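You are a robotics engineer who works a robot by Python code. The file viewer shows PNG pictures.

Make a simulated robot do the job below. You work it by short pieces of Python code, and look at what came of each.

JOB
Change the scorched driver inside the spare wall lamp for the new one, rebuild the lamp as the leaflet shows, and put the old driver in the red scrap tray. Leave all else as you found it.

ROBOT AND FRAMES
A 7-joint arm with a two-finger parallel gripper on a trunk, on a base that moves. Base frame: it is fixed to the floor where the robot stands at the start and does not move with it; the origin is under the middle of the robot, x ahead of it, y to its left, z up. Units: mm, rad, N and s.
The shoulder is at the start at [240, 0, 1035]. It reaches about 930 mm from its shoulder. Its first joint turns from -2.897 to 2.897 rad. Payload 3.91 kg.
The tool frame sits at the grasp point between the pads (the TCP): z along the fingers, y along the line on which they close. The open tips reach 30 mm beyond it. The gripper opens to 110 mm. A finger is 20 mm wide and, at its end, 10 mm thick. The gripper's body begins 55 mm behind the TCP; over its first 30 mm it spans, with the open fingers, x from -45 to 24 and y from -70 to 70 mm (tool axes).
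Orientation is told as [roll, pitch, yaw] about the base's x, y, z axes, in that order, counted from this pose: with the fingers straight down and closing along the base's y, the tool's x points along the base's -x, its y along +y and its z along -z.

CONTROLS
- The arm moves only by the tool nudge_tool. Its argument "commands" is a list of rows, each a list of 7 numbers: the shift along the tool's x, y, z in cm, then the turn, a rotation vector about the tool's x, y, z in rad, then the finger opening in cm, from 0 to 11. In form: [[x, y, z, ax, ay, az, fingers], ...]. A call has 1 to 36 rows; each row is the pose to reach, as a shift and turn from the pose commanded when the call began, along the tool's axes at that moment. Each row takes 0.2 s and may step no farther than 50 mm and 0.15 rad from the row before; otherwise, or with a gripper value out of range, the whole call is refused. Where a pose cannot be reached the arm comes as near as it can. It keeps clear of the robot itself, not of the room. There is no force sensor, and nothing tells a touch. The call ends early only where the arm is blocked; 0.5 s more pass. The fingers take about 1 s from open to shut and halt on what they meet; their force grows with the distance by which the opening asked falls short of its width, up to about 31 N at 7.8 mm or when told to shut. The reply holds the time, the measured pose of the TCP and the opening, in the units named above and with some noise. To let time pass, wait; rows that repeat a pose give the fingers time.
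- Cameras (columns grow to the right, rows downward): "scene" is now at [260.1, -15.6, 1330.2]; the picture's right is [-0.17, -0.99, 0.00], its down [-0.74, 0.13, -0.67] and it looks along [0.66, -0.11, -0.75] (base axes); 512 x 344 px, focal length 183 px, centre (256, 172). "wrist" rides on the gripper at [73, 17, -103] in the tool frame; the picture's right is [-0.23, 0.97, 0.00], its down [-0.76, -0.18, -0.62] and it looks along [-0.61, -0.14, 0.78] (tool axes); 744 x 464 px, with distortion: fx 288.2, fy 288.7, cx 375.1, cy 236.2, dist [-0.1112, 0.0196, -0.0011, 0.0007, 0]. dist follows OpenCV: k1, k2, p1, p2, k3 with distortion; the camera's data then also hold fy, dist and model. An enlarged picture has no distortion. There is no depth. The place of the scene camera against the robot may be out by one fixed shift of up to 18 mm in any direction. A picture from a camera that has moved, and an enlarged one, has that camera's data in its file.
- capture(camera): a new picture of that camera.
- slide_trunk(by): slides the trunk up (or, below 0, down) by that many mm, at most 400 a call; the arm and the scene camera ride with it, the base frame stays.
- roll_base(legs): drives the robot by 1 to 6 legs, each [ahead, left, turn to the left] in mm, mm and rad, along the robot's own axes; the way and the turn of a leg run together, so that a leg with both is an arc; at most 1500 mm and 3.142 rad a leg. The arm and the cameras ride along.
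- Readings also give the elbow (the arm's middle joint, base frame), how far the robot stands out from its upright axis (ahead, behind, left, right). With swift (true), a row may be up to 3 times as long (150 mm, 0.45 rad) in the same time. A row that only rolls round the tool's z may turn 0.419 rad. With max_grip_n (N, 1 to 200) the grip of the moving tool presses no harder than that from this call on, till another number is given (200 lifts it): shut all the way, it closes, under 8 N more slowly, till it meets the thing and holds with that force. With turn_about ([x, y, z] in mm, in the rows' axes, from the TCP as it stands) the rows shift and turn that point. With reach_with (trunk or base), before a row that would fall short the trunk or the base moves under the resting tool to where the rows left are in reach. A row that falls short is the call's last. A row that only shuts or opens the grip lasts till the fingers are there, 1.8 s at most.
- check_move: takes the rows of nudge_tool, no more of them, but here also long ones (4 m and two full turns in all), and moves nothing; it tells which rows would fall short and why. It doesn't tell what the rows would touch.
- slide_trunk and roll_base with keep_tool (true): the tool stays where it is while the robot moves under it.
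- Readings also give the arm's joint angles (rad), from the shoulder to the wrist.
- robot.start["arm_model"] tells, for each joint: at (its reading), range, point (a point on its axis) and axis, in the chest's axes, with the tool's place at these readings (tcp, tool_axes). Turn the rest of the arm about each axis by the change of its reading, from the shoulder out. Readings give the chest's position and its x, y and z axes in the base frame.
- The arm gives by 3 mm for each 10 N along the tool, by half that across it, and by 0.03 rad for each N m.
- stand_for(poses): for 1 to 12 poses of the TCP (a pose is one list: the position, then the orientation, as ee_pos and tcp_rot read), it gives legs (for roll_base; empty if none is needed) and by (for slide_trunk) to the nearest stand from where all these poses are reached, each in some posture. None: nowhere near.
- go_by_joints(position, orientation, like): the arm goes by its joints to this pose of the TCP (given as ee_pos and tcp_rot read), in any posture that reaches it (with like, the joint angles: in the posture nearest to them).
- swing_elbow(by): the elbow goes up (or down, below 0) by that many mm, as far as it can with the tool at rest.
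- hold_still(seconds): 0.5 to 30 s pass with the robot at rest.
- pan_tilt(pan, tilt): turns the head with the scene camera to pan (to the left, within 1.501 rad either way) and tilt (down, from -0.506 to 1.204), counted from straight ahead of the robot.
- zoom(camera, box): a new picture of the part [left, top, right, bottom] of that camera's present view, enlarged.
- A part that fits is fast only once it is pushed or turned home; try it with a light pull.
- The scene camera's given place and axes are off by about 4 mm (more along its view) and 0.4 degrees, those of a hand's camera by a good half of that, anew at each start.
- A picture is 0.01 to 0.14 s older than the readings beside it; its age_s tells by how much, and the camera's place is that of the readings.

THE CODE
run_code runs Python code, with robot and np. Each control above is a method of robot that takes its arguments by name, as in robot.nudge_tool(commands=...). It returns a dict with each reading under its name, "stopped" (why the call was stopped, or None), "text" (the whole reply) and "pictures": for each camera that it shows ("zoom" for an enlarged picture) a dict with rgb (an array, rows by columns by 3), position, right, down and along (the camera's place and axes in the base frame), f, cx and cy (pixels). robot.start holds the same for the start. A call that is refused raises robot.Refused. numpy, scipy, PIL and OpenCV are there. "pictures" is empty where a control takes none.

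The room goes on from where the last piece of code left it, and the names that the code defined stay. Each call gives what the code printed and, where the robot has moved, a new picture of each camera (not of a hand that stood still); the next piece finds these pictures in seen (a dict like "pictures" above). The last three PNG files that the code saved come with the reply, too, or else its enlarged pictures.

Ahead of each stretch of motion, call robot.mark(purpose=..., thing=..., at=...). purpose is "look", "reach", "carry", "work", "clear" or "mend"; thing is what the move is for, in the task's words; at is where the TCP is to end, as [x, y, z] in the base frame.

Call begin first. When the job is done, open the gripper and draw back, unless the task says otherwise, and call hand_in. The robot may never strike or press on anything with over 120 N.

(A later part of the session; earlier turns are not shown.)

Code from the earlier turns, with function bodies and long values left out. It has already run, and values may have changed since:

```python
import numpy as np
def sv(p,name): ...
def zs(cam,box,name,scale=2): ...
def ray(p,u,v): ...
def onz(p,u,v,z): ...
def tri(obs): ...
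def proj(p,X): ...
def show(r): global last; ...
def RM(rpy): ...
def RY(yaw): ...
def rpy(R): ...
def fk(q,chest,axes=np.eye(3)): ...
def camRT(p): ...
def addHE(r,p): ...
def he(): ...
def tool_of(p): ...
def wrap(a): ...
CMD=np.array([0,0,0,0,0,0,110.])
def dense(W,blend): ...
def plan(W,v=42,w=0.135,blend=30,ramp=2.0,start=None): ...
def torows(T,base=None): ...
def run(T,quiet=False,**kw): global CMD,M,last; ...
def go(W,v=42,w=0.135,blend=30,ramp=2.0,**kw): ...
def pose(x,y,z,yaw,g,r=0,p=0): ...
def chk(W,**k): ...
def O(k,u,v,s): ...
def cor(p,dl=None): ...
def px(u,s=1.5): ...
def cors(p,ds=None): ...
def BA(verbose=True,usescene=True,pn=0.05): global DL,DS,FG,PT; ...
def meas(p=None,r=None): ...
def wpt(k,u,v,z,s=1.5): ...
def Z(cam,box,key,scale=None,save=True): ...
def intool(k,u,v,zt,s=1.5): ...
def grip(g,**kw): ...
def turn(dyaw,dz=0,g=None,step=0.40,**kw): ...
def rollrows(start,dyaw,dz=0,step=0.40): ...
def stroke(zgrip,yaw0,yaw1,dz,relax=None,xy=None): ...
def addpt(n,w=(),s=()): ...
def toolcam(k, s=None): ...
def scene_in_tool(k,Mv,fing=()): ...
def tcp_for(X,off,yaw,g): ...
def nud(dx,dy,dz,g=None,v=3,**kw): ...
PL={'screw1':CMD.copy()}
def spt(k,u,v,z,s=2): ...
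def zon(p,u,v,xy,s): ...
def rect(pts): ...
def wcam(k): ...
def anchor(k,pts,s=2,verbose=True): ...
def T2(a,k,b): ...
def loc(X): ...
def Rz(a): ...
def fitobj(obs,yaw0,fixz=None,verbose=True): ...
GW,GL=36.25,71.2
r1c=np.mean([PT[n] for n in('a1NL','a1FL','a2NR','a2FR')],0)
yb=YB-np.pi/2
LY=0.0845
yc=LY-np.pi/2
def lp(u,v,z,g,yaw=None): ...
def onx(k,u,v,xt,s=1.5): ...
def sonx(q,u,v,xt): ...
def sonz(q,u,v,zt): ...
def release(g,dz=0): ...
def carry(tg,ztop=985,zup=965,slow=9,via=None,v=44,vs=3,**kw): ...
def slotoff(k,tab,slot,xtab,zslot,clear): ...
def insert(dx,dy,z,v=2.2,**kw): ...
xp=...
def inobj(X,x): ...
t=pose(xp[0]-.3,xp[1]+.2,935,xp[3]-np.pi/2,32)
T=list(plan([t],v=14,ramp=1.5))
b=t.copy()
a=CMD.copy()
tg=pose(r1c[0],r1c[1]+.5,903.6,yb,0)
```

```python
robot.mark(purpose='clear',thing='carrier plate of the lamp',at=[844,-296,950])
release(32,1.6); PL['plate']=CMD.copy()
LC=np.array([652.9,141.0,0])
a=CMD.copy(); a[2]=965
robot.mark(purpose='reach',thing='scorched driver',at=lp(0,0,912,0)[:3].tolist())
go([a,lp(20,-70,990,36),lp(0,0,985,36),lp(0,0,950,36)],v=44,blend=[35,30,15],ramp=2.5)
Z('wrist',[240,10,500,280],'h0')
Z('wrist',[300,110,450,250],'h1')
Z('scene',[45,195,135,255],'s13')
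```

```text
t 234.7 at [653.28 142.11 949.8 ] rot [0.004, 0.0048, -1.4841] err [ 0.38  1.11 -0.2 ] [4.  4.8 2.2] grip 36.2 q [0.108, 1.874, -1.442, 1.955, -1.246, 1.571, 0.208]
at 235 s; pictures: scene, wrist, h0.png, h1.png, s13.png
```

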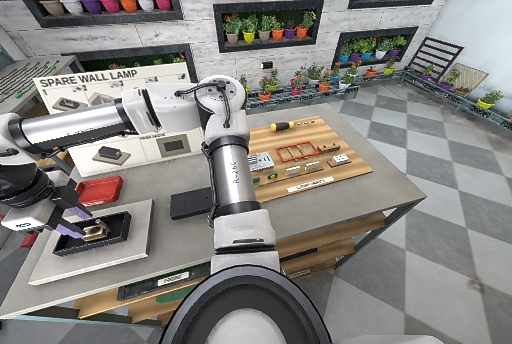

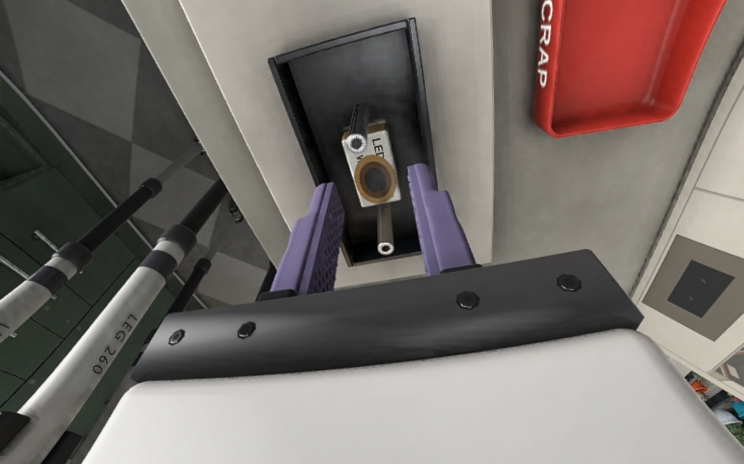

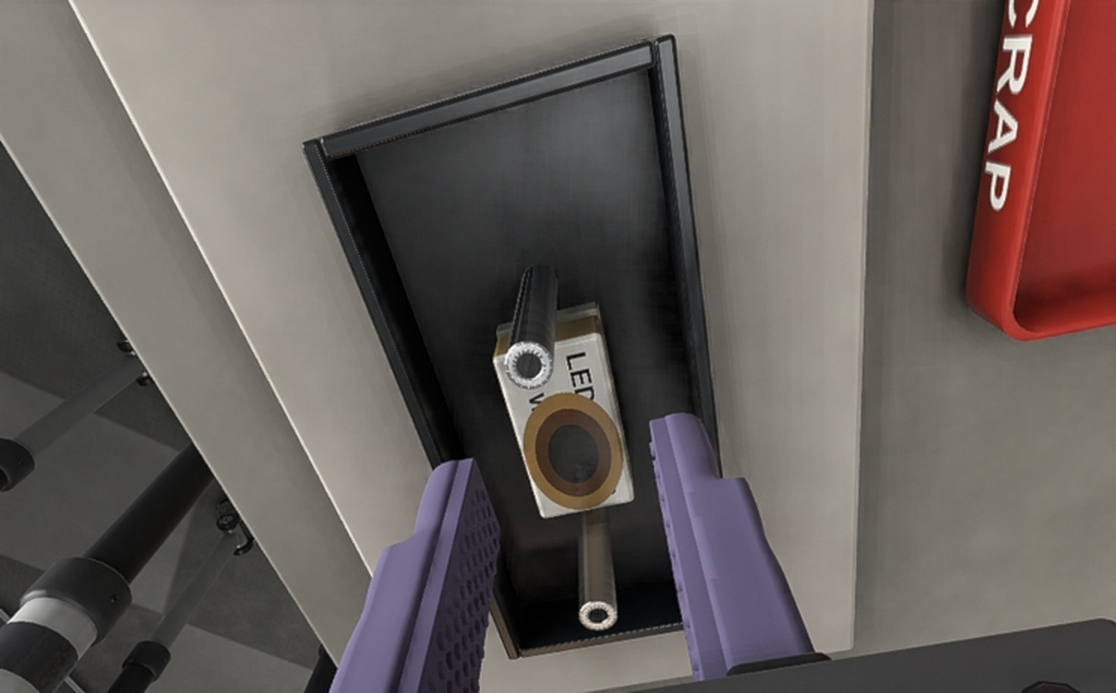

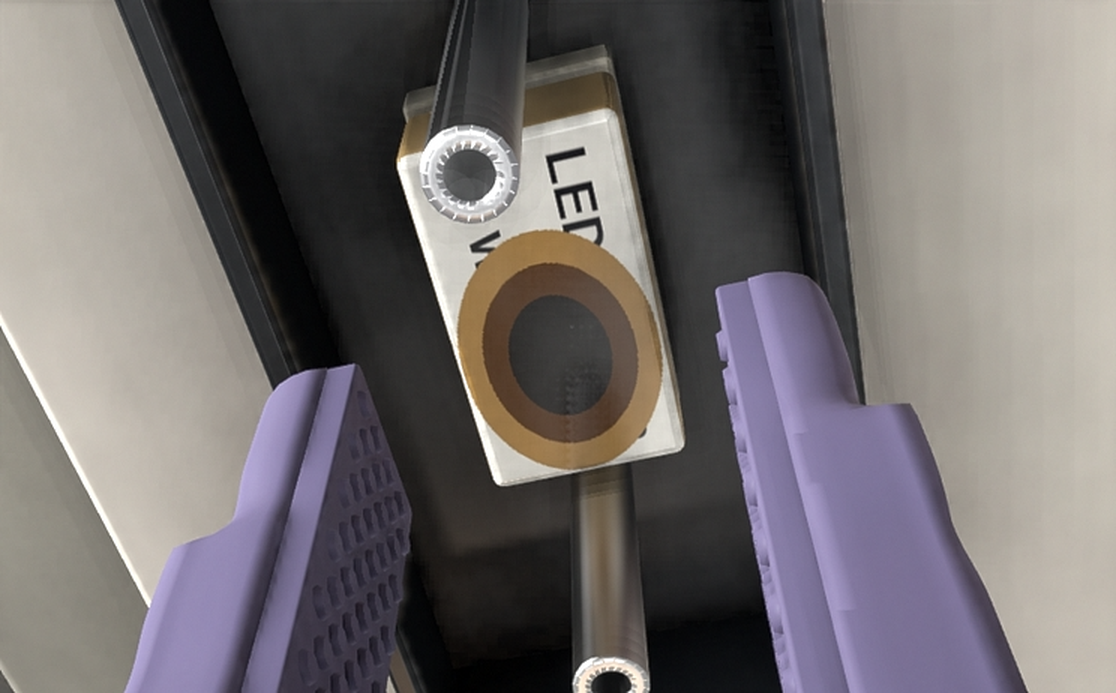

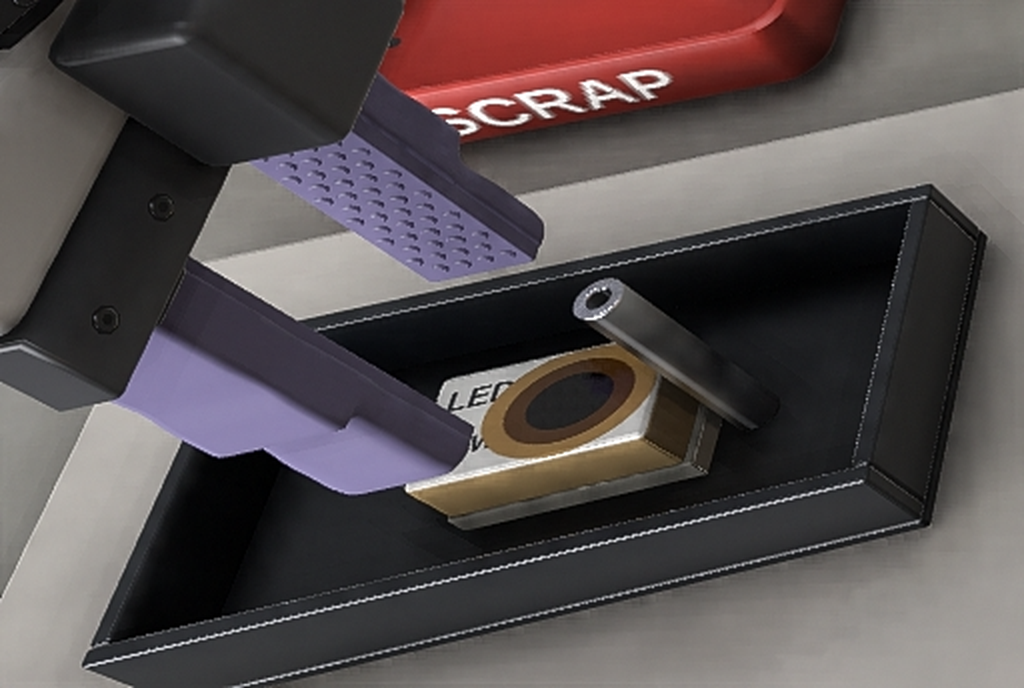

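```python
xh,rel=fitobj([('h0',528,364,(0,31,928.4)),('h0',597,615,(0,-31,928.4)),('h0',303,142,(-GW,GL,896.3)),('h0',675,35,(GW,GL,896.3)),('h0',511,659,(-GW,-GL,896.3))],LY)
def W_(u,v,z,x): return Rz(x[3])@np.array([u,v,z],float)+x[:3]
q=anchor('s12',[(W_(0,31,928.4,xh),256,375),(W_(0,-31,928.4,xh),601,300),(W_(-GW,GL,896.3,xh),86,660),(W_(-GW,-GL,896.3,xh),867,479),(W_(GW,-GL,896.3,xh),934,185),(W_(GW,GL,896.3,xh),231,337)])
for n,(a,k,b) in {'NL':((407,491),'h1',(396,159)),'NR':((646,437),'h1',(496,488)),'FL':((444,380),'h1',(615,107)),'tray NL':((273,99),'h0',(0,0))}.items():
    if n[0]!='t': X,e=T2(a,k,b); print(n,X,inobj(X,xh),e)
for z in (892,893,894):
    cc=[wpt('h1',*uv,z+xh[2]) for uv in [(396,159),(496,488),(686,449),(615,107)]]; c_,y_,L_,W2=rect(cc); print(z,inobj(c_,xh),y_-xh[3],L_,W2)
print('driver bottom',zon(q,684,461,W_(-12.7,-22.5,0,xh),2),'socket bottom',zon(q,706,477,W_(-12.7,-23.5,0,xh),2))
dn=rect([PT[n] for n in('dNL','dNR','dFR','dFL')]); print('new',dn)
for z in (875,880): print(rect([onz(wcam('w0'),px(u),px(v),z) for u,v in [(850,497),(608,550),(650,668),(872,621)]]))
```

```text
thing [653.01 141.23  -0.7 ] 0.0856 tcp in thing [  0.34   0.85 950.5 ] -1.5698 max res mm 0.65
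anchor [-0.66  0.18  0.55] [-1.09 -1.14  1.33] 2.11
NL [638.3 162.6 894. ] [-12.83  22.55 894.7 ] 0.03
NR [642.1 117.3 894. ] [-12.92 -22.91 894.7 ] 0.05
FL [663.6 165.1 894.5] [ 12.59  22.88 895.2 ] 0.15
892 [ -0.31  -1.34 892.  ] 0.003489148050502905 46.142646992223604 26.07481228466071
893 [ -0.2   -0.87 893.  ] 0.0034891480505045563 45.85488235871442 25.912198969430225
894 [ -0.08  -0.4  894.  ] 0.003489148050504362 45.56711772520521 25.749585654199798
driver bottom 880.6599564469179 socket bottom 873.2907906592236
new (array([ 792.11, -585.2 ,  881.5 ]), np.float64(0.13166676482947046), np.float64(45.2768996072), np.float64(25.144527051933967))
(array([807.57, 201.37, 875.  ]), np.float64(0.05792296793135523), np.float64(119.08216517861274), np.float64(84.94213028407853))
(array([803.02, 201.47, 880.  ]), np.float64(0.05792296793135471), np.float64(117.5692138784583), np.float64(83.86293167983395))
at 235 s; pictures: none, as the robot has not moved
```

```python
sA=cors(robot.start['pictures']['scene']); sB=cors(seen['scene'])
print('leaflet top left',tri([(sA,126.5,58),(sB,33,79)]),'bottom left',tri([(sA,156,143.5),(sB,82,178)]),onz(sB,82,178,853),'bottom right',onz(sB,207,153,853))
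t=pose(xh[0]-.1,xh[1]-.2,912,xh[3]-np.pi/2,34)
a=t.copy(); a[2]=935
T=list(plan([a,t],v=12,ramp=1.5,blend=5)); b=t.copy(); b[6]=0
run(T+[t,b]); PL['drv0']=CMD.copy()
Z('wrist',[240,10,500,290],'h2')
robot.mark(purpose='work',thing='scorched driver',at=[653,141,920])
nud(0,0,4,v=1.5)
Z('wrist',[240,10,500,290],'h3')
Z('scene',[25,195,160,290],'a')
```

```text
leaflet top left (array([1040.07,  305.75, 1112.56]), [1.81, 1.81]) bottom left (array([880.4 , 280.81, 858.18]), [1.98, 1.98]) [883.15 284.02 853.  ] bottom right [ 932.27 -127.5   853.  ]
t 236.5 at [652.85 140.56 912.26] rot [0.0023, -0.0005, -1.4816] err [-0.06 -0.47  0.26] [ 2.3 -0.5  3.6] grip 25.1 q [0.106, 1.834, -1.51, 1.986, -1.307, 1.522, 0.223]
t 237.4 at [652.49 139.59 913.86] rot [-0.0002, -0.0027, -1.4839] err [-0.42 -1.43 -2.14] [-0.2 -2.7  1.2] grip 25.1 q [0.106, 1.834, -1.506, 1.986, -1.304, 1.524, 0.223]
at 237 s; pictures: scene, wrist, h2.png, h3.png, a.png
```

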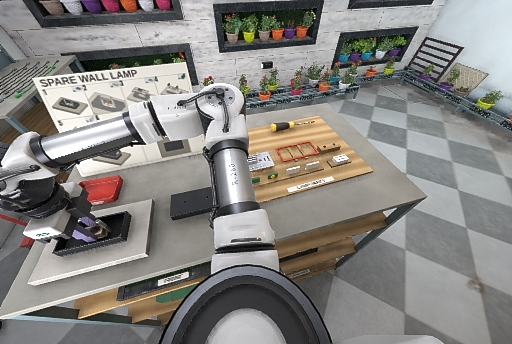

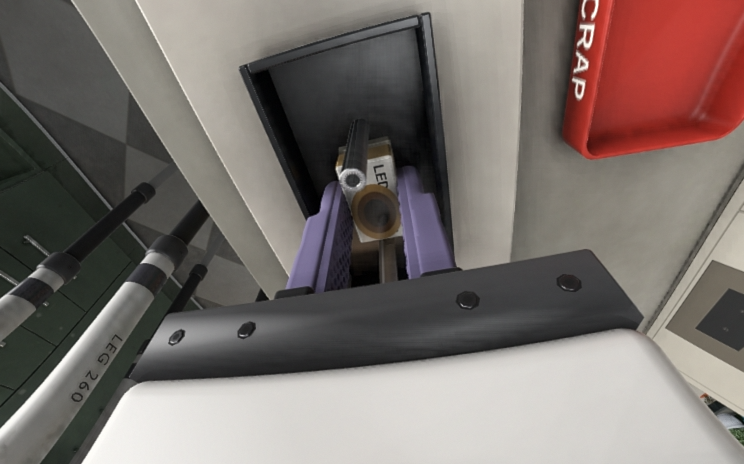

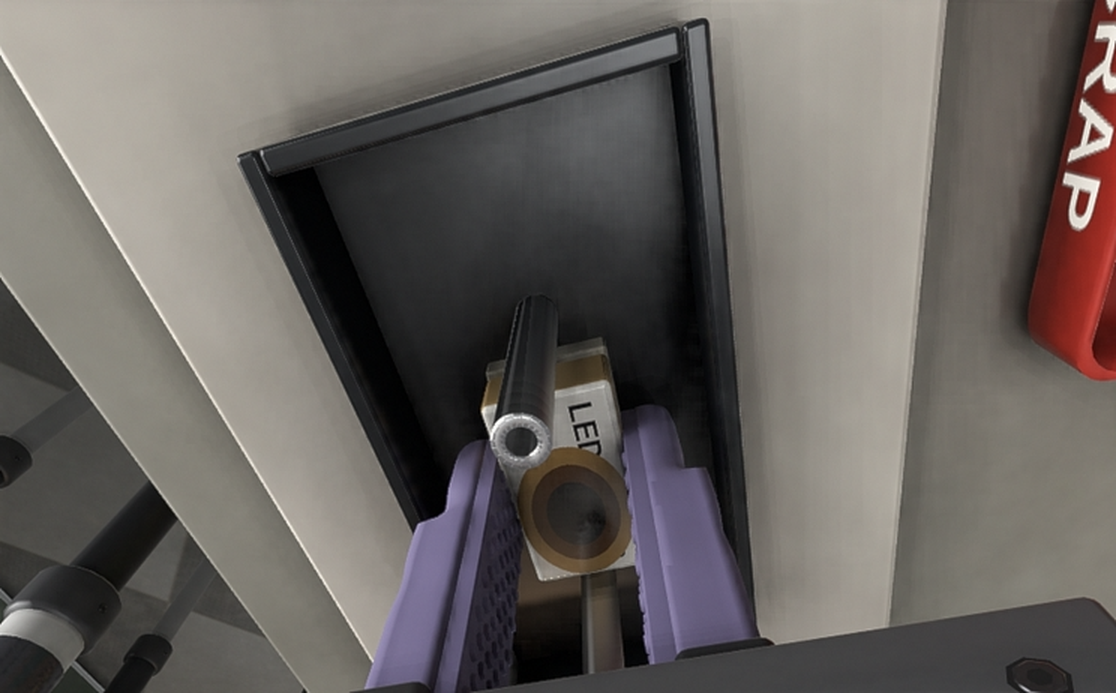

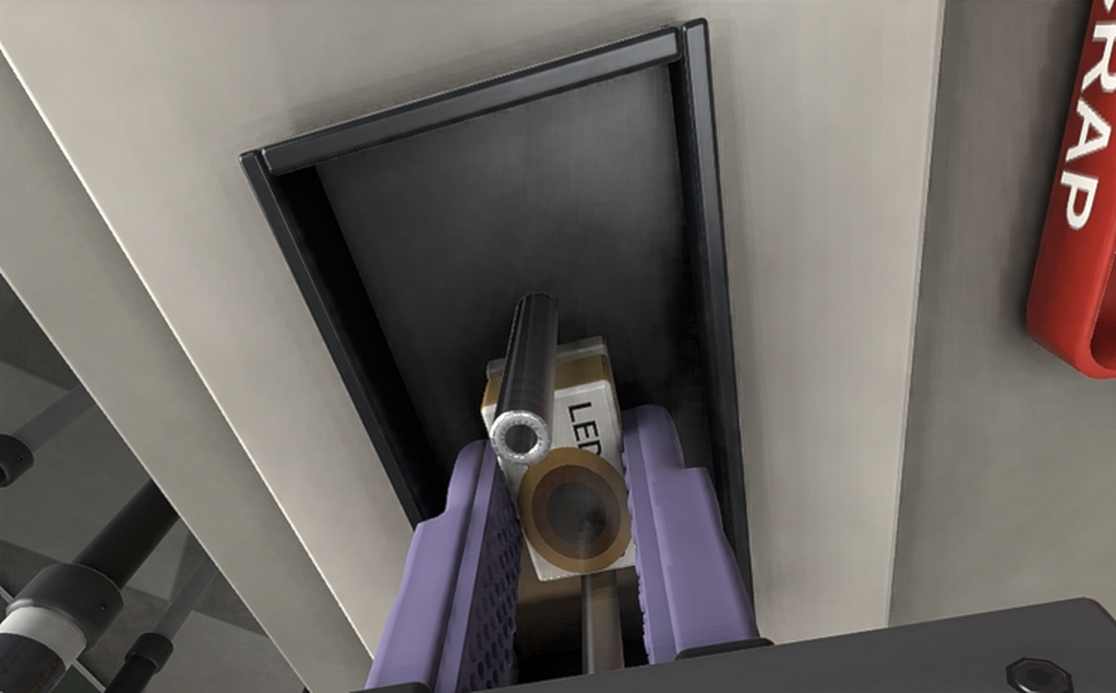

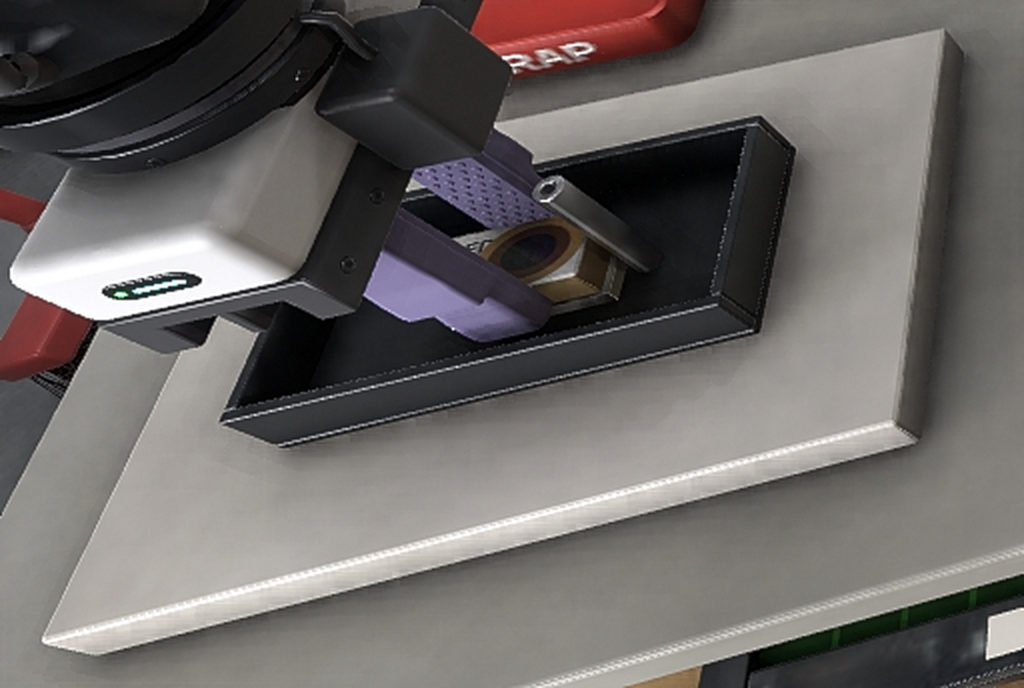

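```python
nud(0,0,4,v=1.5)
Z('wrist',[240,10,500,290],'h3')
Z('scene',[25,195,160,290],'a')
```

```text
t 238.3 at [654.31 141.23 920.69] rot [0.0047, -0.0004, -1.4832] err [1.4  0.2  0.69] [ 4.7 -0.4  2. ] grip 25.1 q [0.108, 1.843, -1.496, 1.979, -1.295, 1.531, 0.218]
at 238 s; pictures: scene, wrist, h3.png, a.png
```

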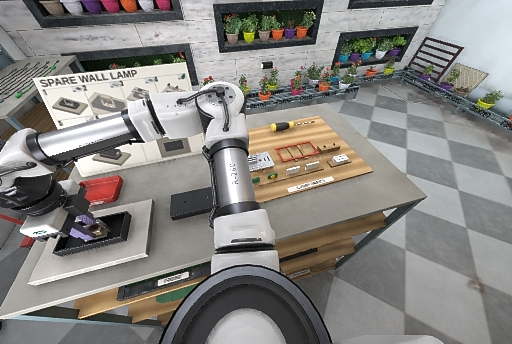

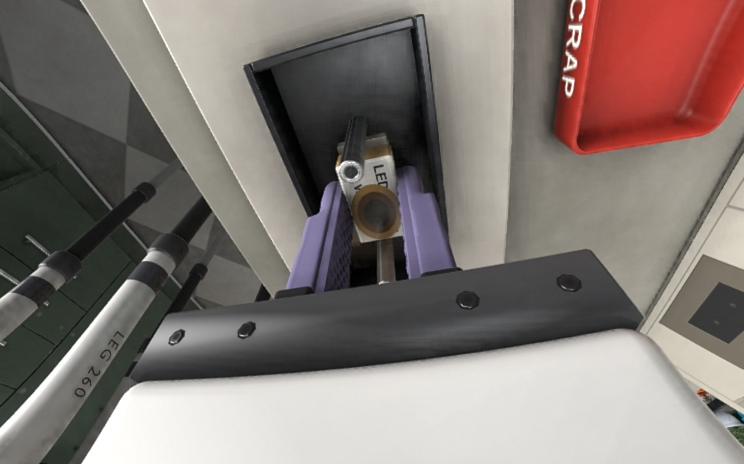

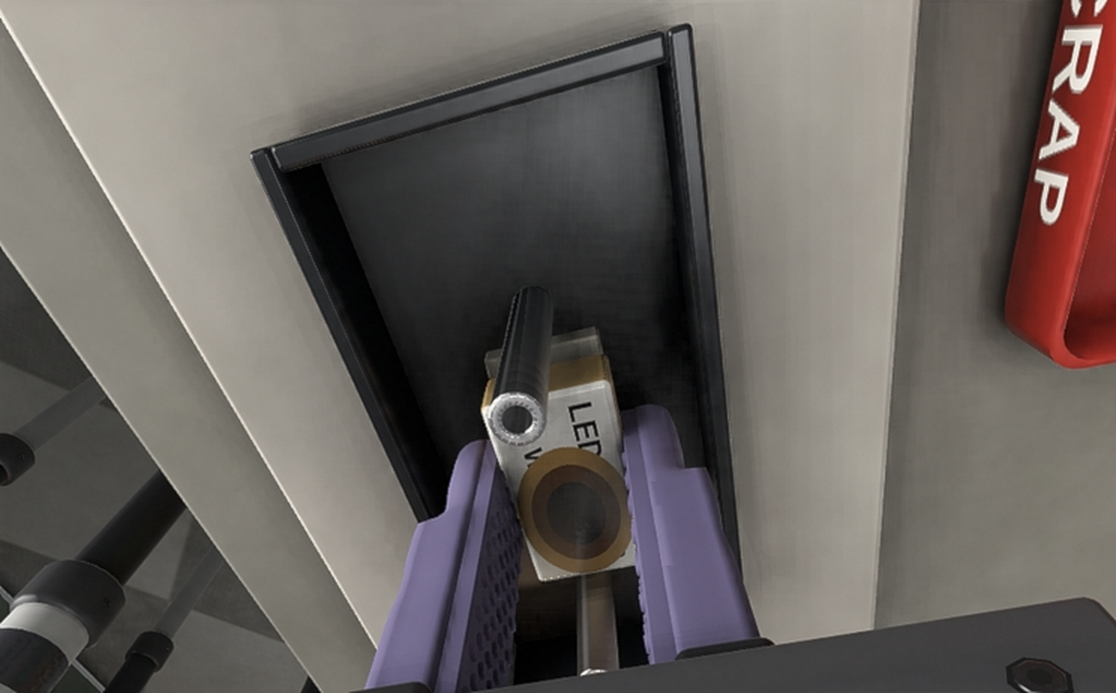

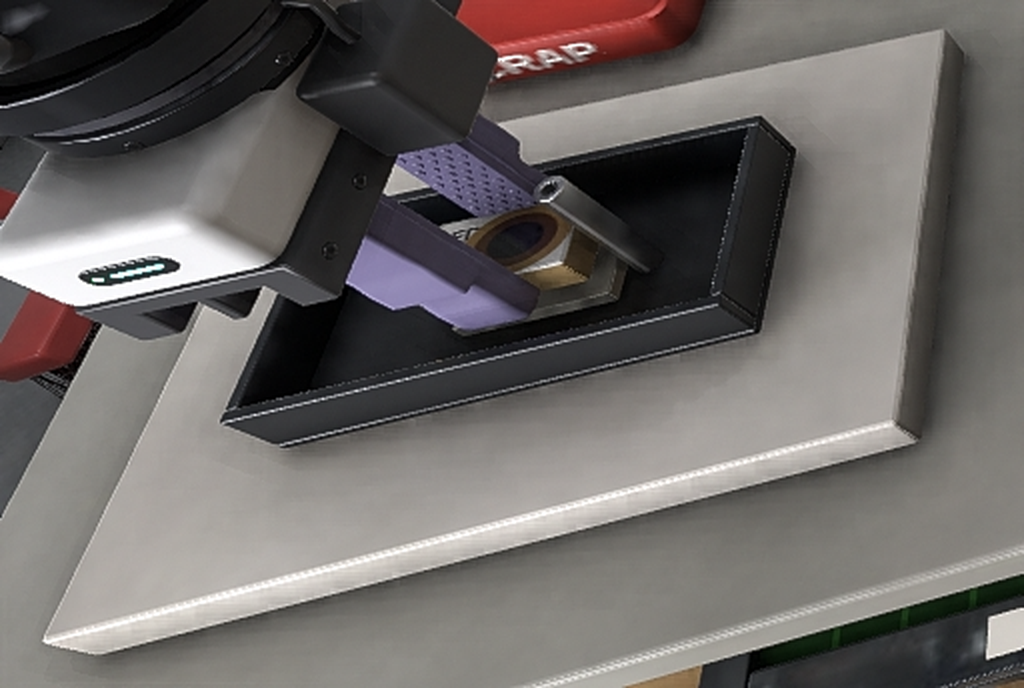

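```python
robot.mark(purpose='carry',thing='scorched driver',at=[803,201,894])
a=CMD.copy(); a[2]=972
T=list(plan([a],v=12,ramp=1.5)); b=a.copy(); b[2]=990
tg=pose(803,201,899,CMD[5],0); up=tg.copy(); up[2]=975
T+=list(plan([b,up,tg],v=36,blend=[15,45],ramp=2.2,start=a))
run(T)
Z('scene',[45,195,135,255],'s14')
Z('scene',[65,165,130,212],'a')
Z('wrist',[220,40,530,290],'b')
```

```text
t 241.8 at [804.13 200.8  900.19] rot [0.0029, 0.0002, -1.4841] err [ 1.13 -0.2   1.19] [2.9 0.2 1.1] grip 25.1 q [-0.059, 1.763, -1.6, 1.414, -1.379, 1.571, -0.188]
at 242 s; pictures: scene, wrist, s14.png, a.png, b.png
```

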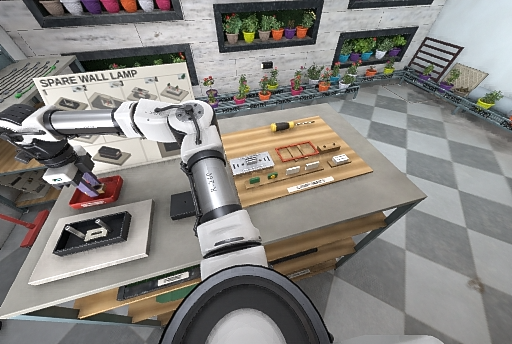

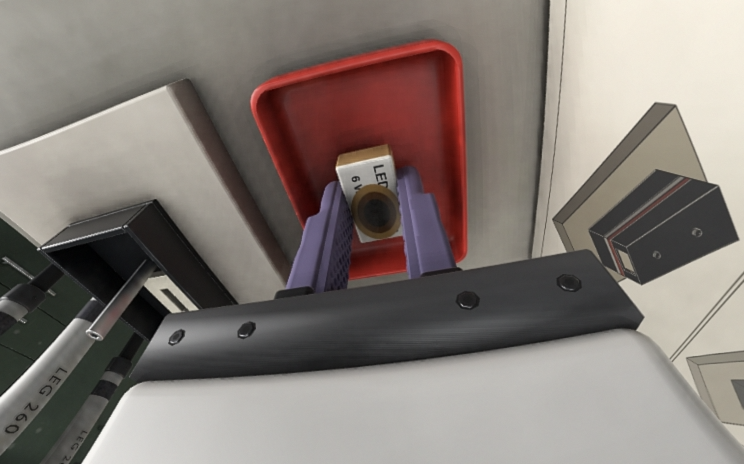

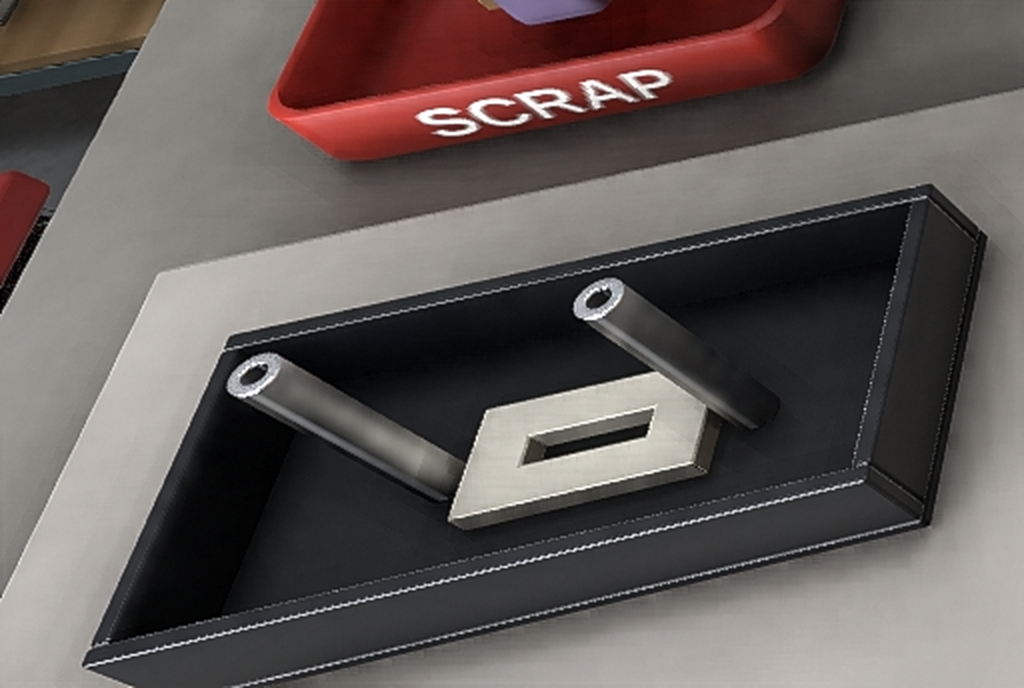

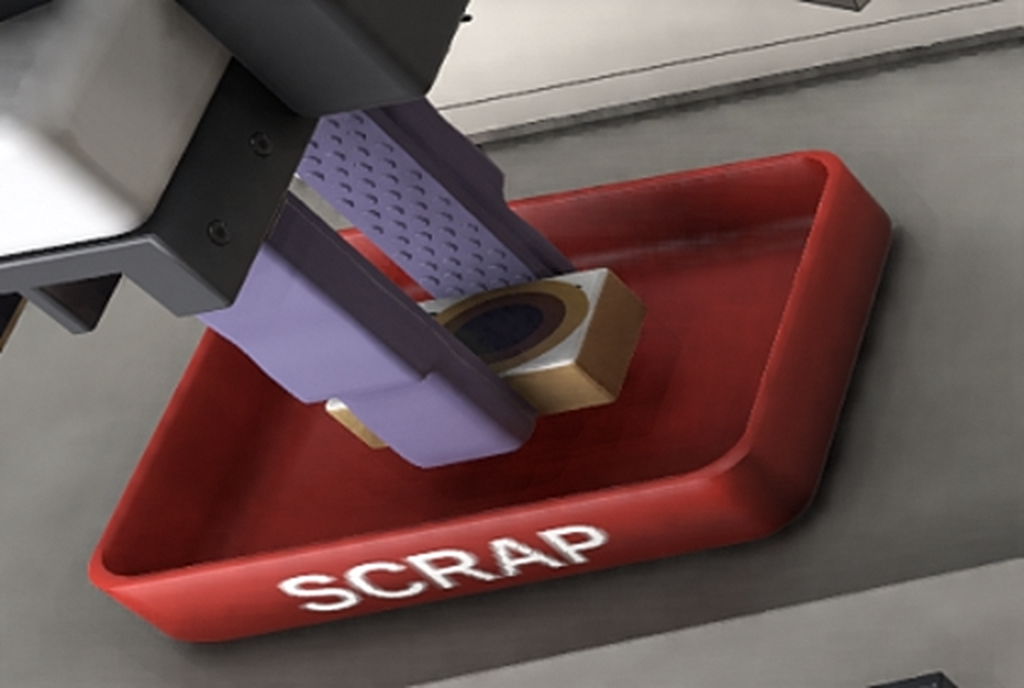

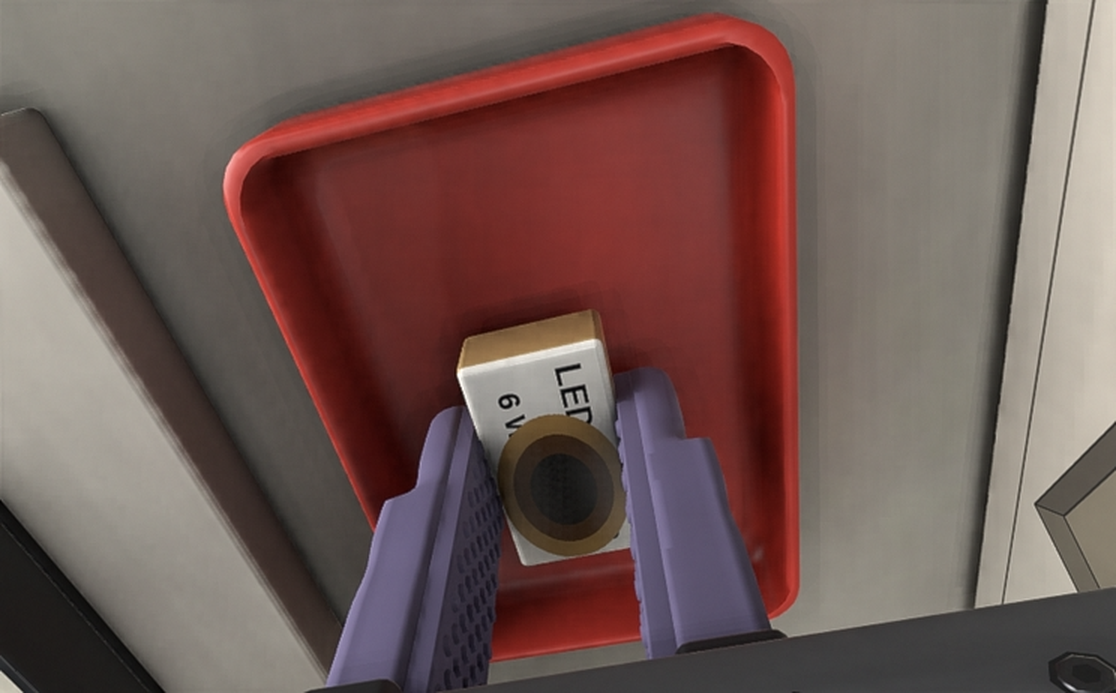

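```python
t=CMD.copy(); t[2]=892.3; go([t],v=3.5,ramp=0)
robot.mark(purpose='clear',thing='scorched driver',at=[803,201,960])
release(42)
a=CMD.copy(); a[2]=985
yd=0.133-np.pi/2
robot.mark(purpose='reach',thing='new driver',at=[792,-585,899])
go([a,pose(770,-100,995,yd,40),pose(792,-585,975,yd,38),pose(792,-585,928,yd,38)],v=46,blend=[50,80,35],ramp=2.5)
Z('wrist',[300,110,450,250],'n0')
Z('scene',[65,165,130,212],'a')
```

```text
t 242.5 at [803.32 200.23 892.53] rot [0.0022, 0.0005, -1.4848] err [ 0.32 -0.77  0.23] [2.2 0.5 0.4] grip 25.1 q [-0.059, 1.752, -1.609, 1.417, -1.388, 1.562, -0.185]
t 248.1 at [ 791.95 -585.59  927.61] rot [-0.0028, 0.0035, -1.4404] err [-0.05 -0.59 -0.39] [-2.8  3.5 -2.6] grip 38.8 q [1.518, 1.703, -1.449, 1.539, -1.44, 1.696, -1.665]
at 248 s; pictures: scene, wrist, n0.png, a.png
```

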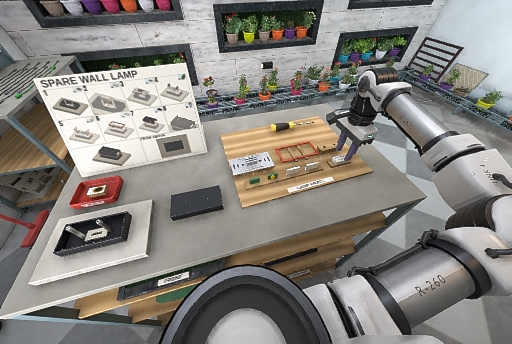

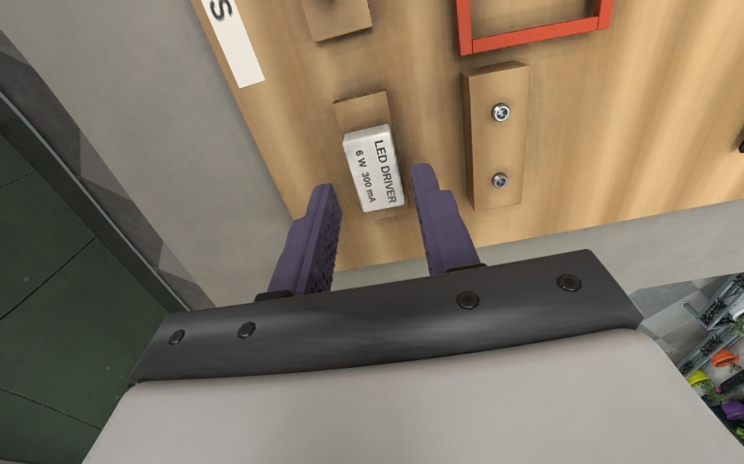

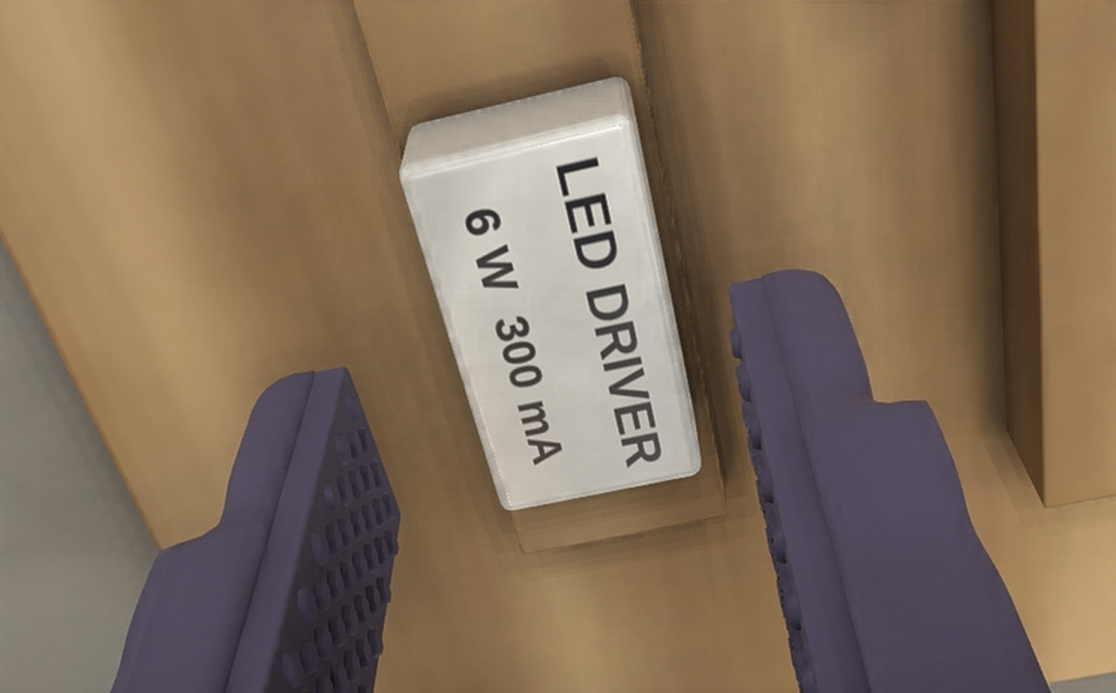

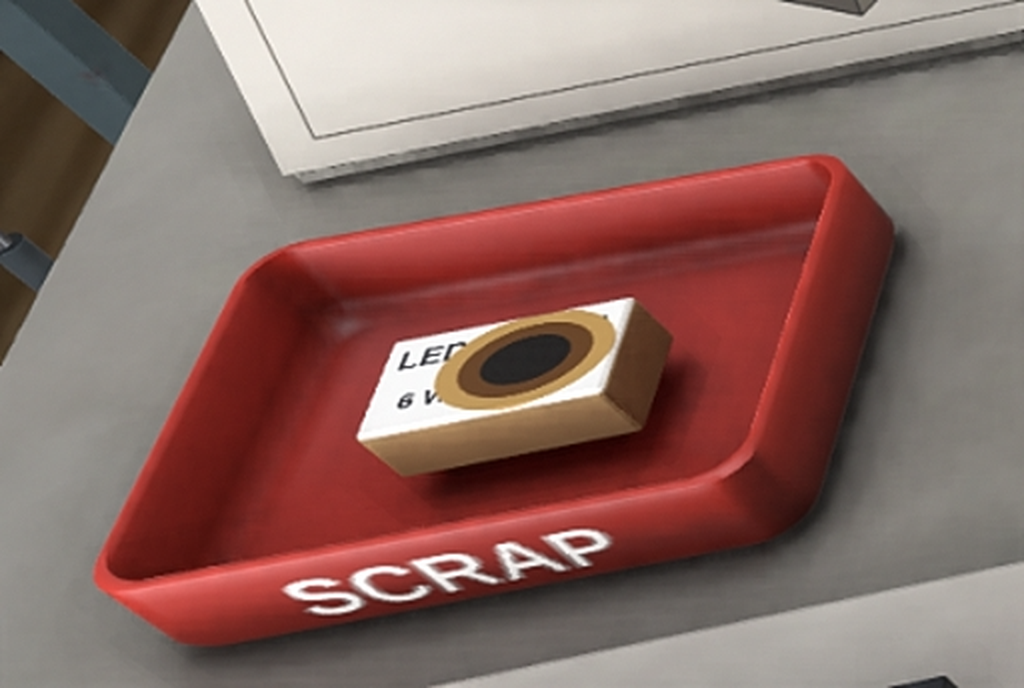

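```python
for z in (880.5,881.5,882.5): print(z,rect([wpt('n0',*uv,z) for uv in [(398,171),(505,512),(702,472),(635,115)]]))
c,yy,_,_=rect([wpt('n0',*uv,881.5) for uv in [(398,171),(505,512),(702,472),(635,115)]])
t=pose(c[0]-.2,c[1]+.3,898.8,yy-np.pi/2,35)
T=list(plan([t],v=14,ramp=1.5)); b=t.copy(); b[6]=0
run(T+[t,b]); PL['new0']=CMD.copy()
robot.mark(purpose='carry',thing='new driver',at=[653,141,912])
nud(0,0,12,v=4)
Z('wrist',[240,10,500,290],'n1')
Z('wrist',[300,110,450,250],'n2')
Z('scene',[310,135,360,175],'a')
```

```text
880.5 (array([ 793.02, -584.94,  880.5 ]), np.float64(0.132625677964499), np.float64(45.347365148318964), np.float64(25.86335318639799))
881.5 (array([ 793.07, -584.44,  881.5 ]), np.float64(0.132625677964498), np.float64(45.042478656202), np.float64(25.68946464840697))
882.5 (array([ 793.12, -583.95,  882.5 ]), np.float64(0.1326256779644972), np.float64(44.737592164085086), np.float64(25.515576110416127))
t 249.7 at [ 793.35 -583.66  898.59] rot [-0.0002, 0.0018, -1.4402] err [ 0.48  0.48 -0.21] [-0.2  1.8 -2. ] grip 25.0 q [1.522, 1.667, -1.485, 1.562, -1.473, 1.658, -1.655]
t 250.6 at [ 793.11 -584.37  910.48] rot [-0.0023, 0.0026, -1.4409] err [ 0.24 -0.23 -0.32] [-2.3  2.6 -2.7] grip 25.0 q [1.522, 1.682, -1.471, 1.555, -1.459, 1.674, -1.656]
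at 251 s; pictures: scene, wrist, n1.png, n2.png, a.png
```

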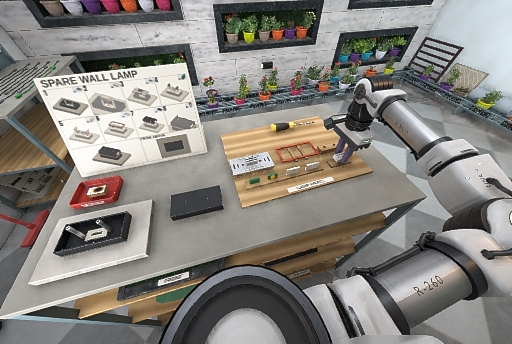

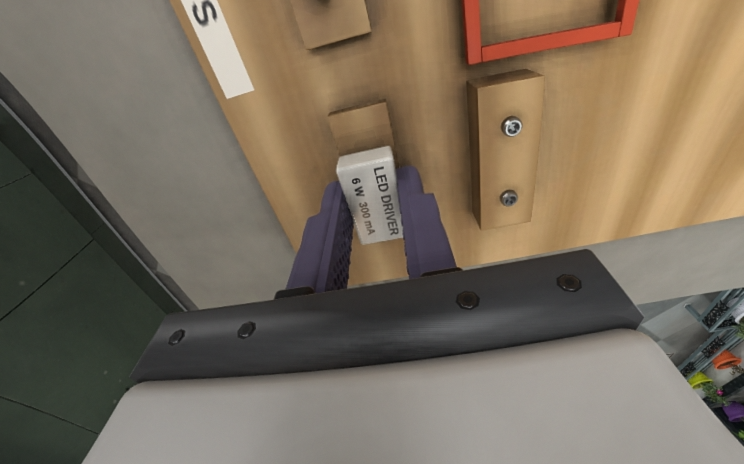

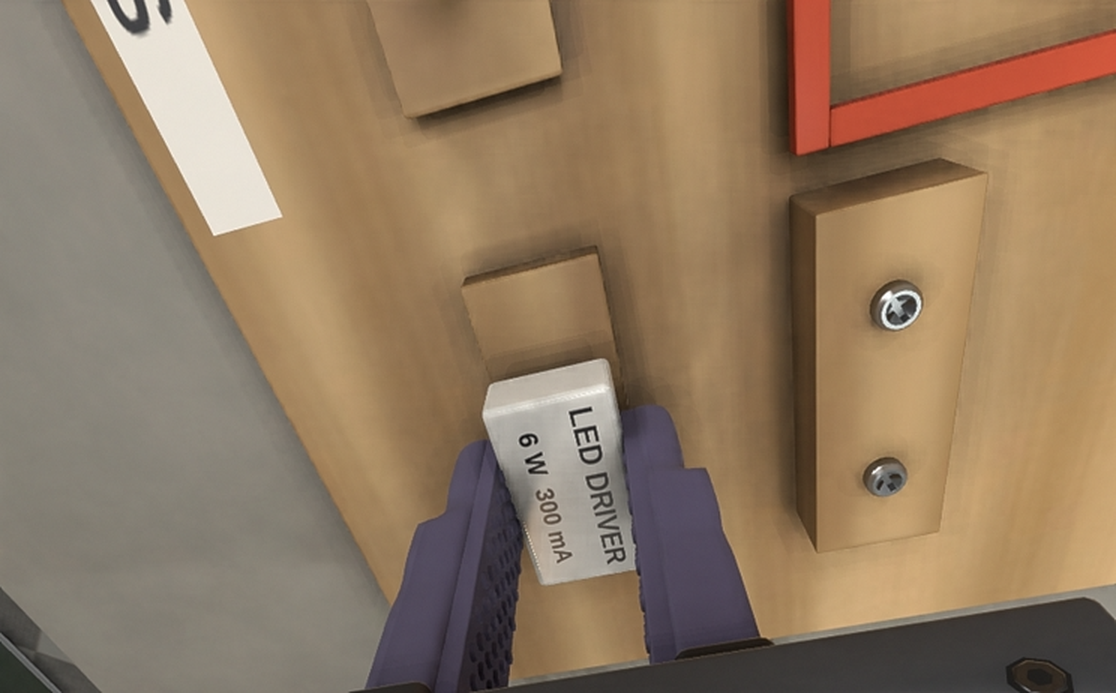

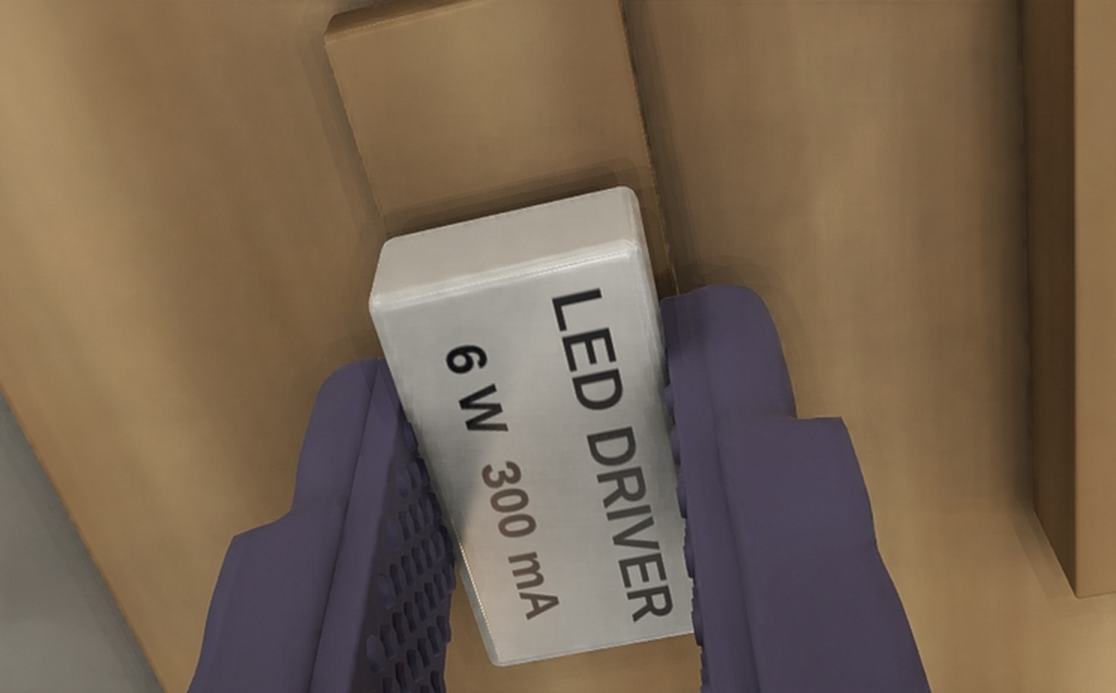

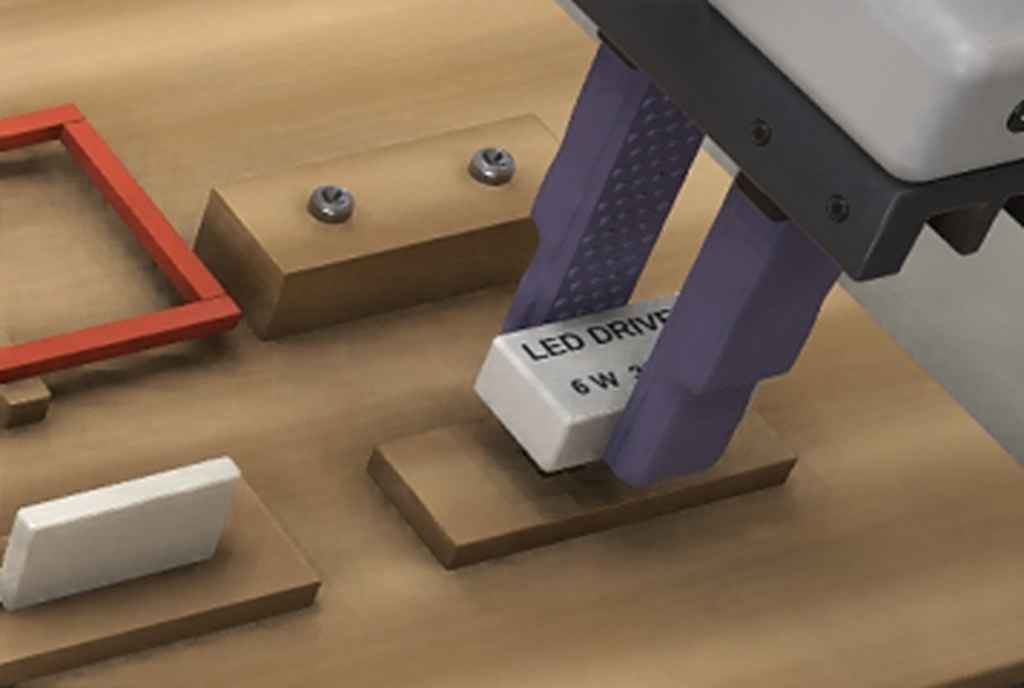

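```python
REF=[('h2',522,440,(0,31,928.4)),('h2',238,156,(-GW,GL,896.3)),('h2',707,19,(GW,GL,896.3))]
x2,relD=fitobj(REF,LY)
old=np.array([intool('h2',*uv,17.3) for uv in [(481,408),(539,581),(570,403),(612,379)]]); new=np.array([intool('n1',*uv,17.1) for uv in [(482,412),(542,585),(571,408),(614,383)]]); print(old,new-old)
dxy=(new-old).mean(0)
tg=PL['drv0'].copy(); tg[:3]-=RY(tg[5])@np.array([dxy[0],0,0]); tg[2]=920; tg[6]=0; print(tg)
b=CMD.copy(); b[2]=975; up=tg.copy(); up[2]=1000; pre=tg.copy(); pre[2]=972
T=list(plan([b,up,pre],v=46,blend=[35,25],ramp=2.2)); T+=list(plan([tg],v=12,ramp=1.5,start=pre))
robot.mark(purpose='carry',thing='new driver',at=[float(tg[0]),float(tg[1]),912])
run(T)
Z('wrist',[240,10,500,290],'n3')
Z('scene',[65,205,125,250],'a')
```

```text
thing [653.32 140.49  -1.06] 0.0892 tcp in thing [ -0.46   0.1  913.31] -1.5708 max res mm 0.74
[[ 22.95 -12.01  17.3 ]
 [-21.73 -12.22  17.3 ]
 [ 20.08   5.02  17.3 ]
 [ 23.    13.81  17.3 ]] [[-0.75 -0.02 -0.2 ]
 [-1.19  0.43 -0.2 ]
 [-0.96 -0.02 -0.2 ]
 [-0.77  0.23 -0.2 ]]
[652.83 141.94 920.     0.     0.    -1.49   0.  ]
t 256.1 at [652.86 141.   920.5 ] rot [-0.0009, 0.0046, -1.4873] err [ 0.02 -0.94  0.5 ] [-0.9  4.6 -2.1] grip 25.0 q [0.112, 1.868, -1.506, 1.979, -1.272, 1.504, 0.213]
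at 256 s; pictures: scene, wrist, n3.png, a.png
```

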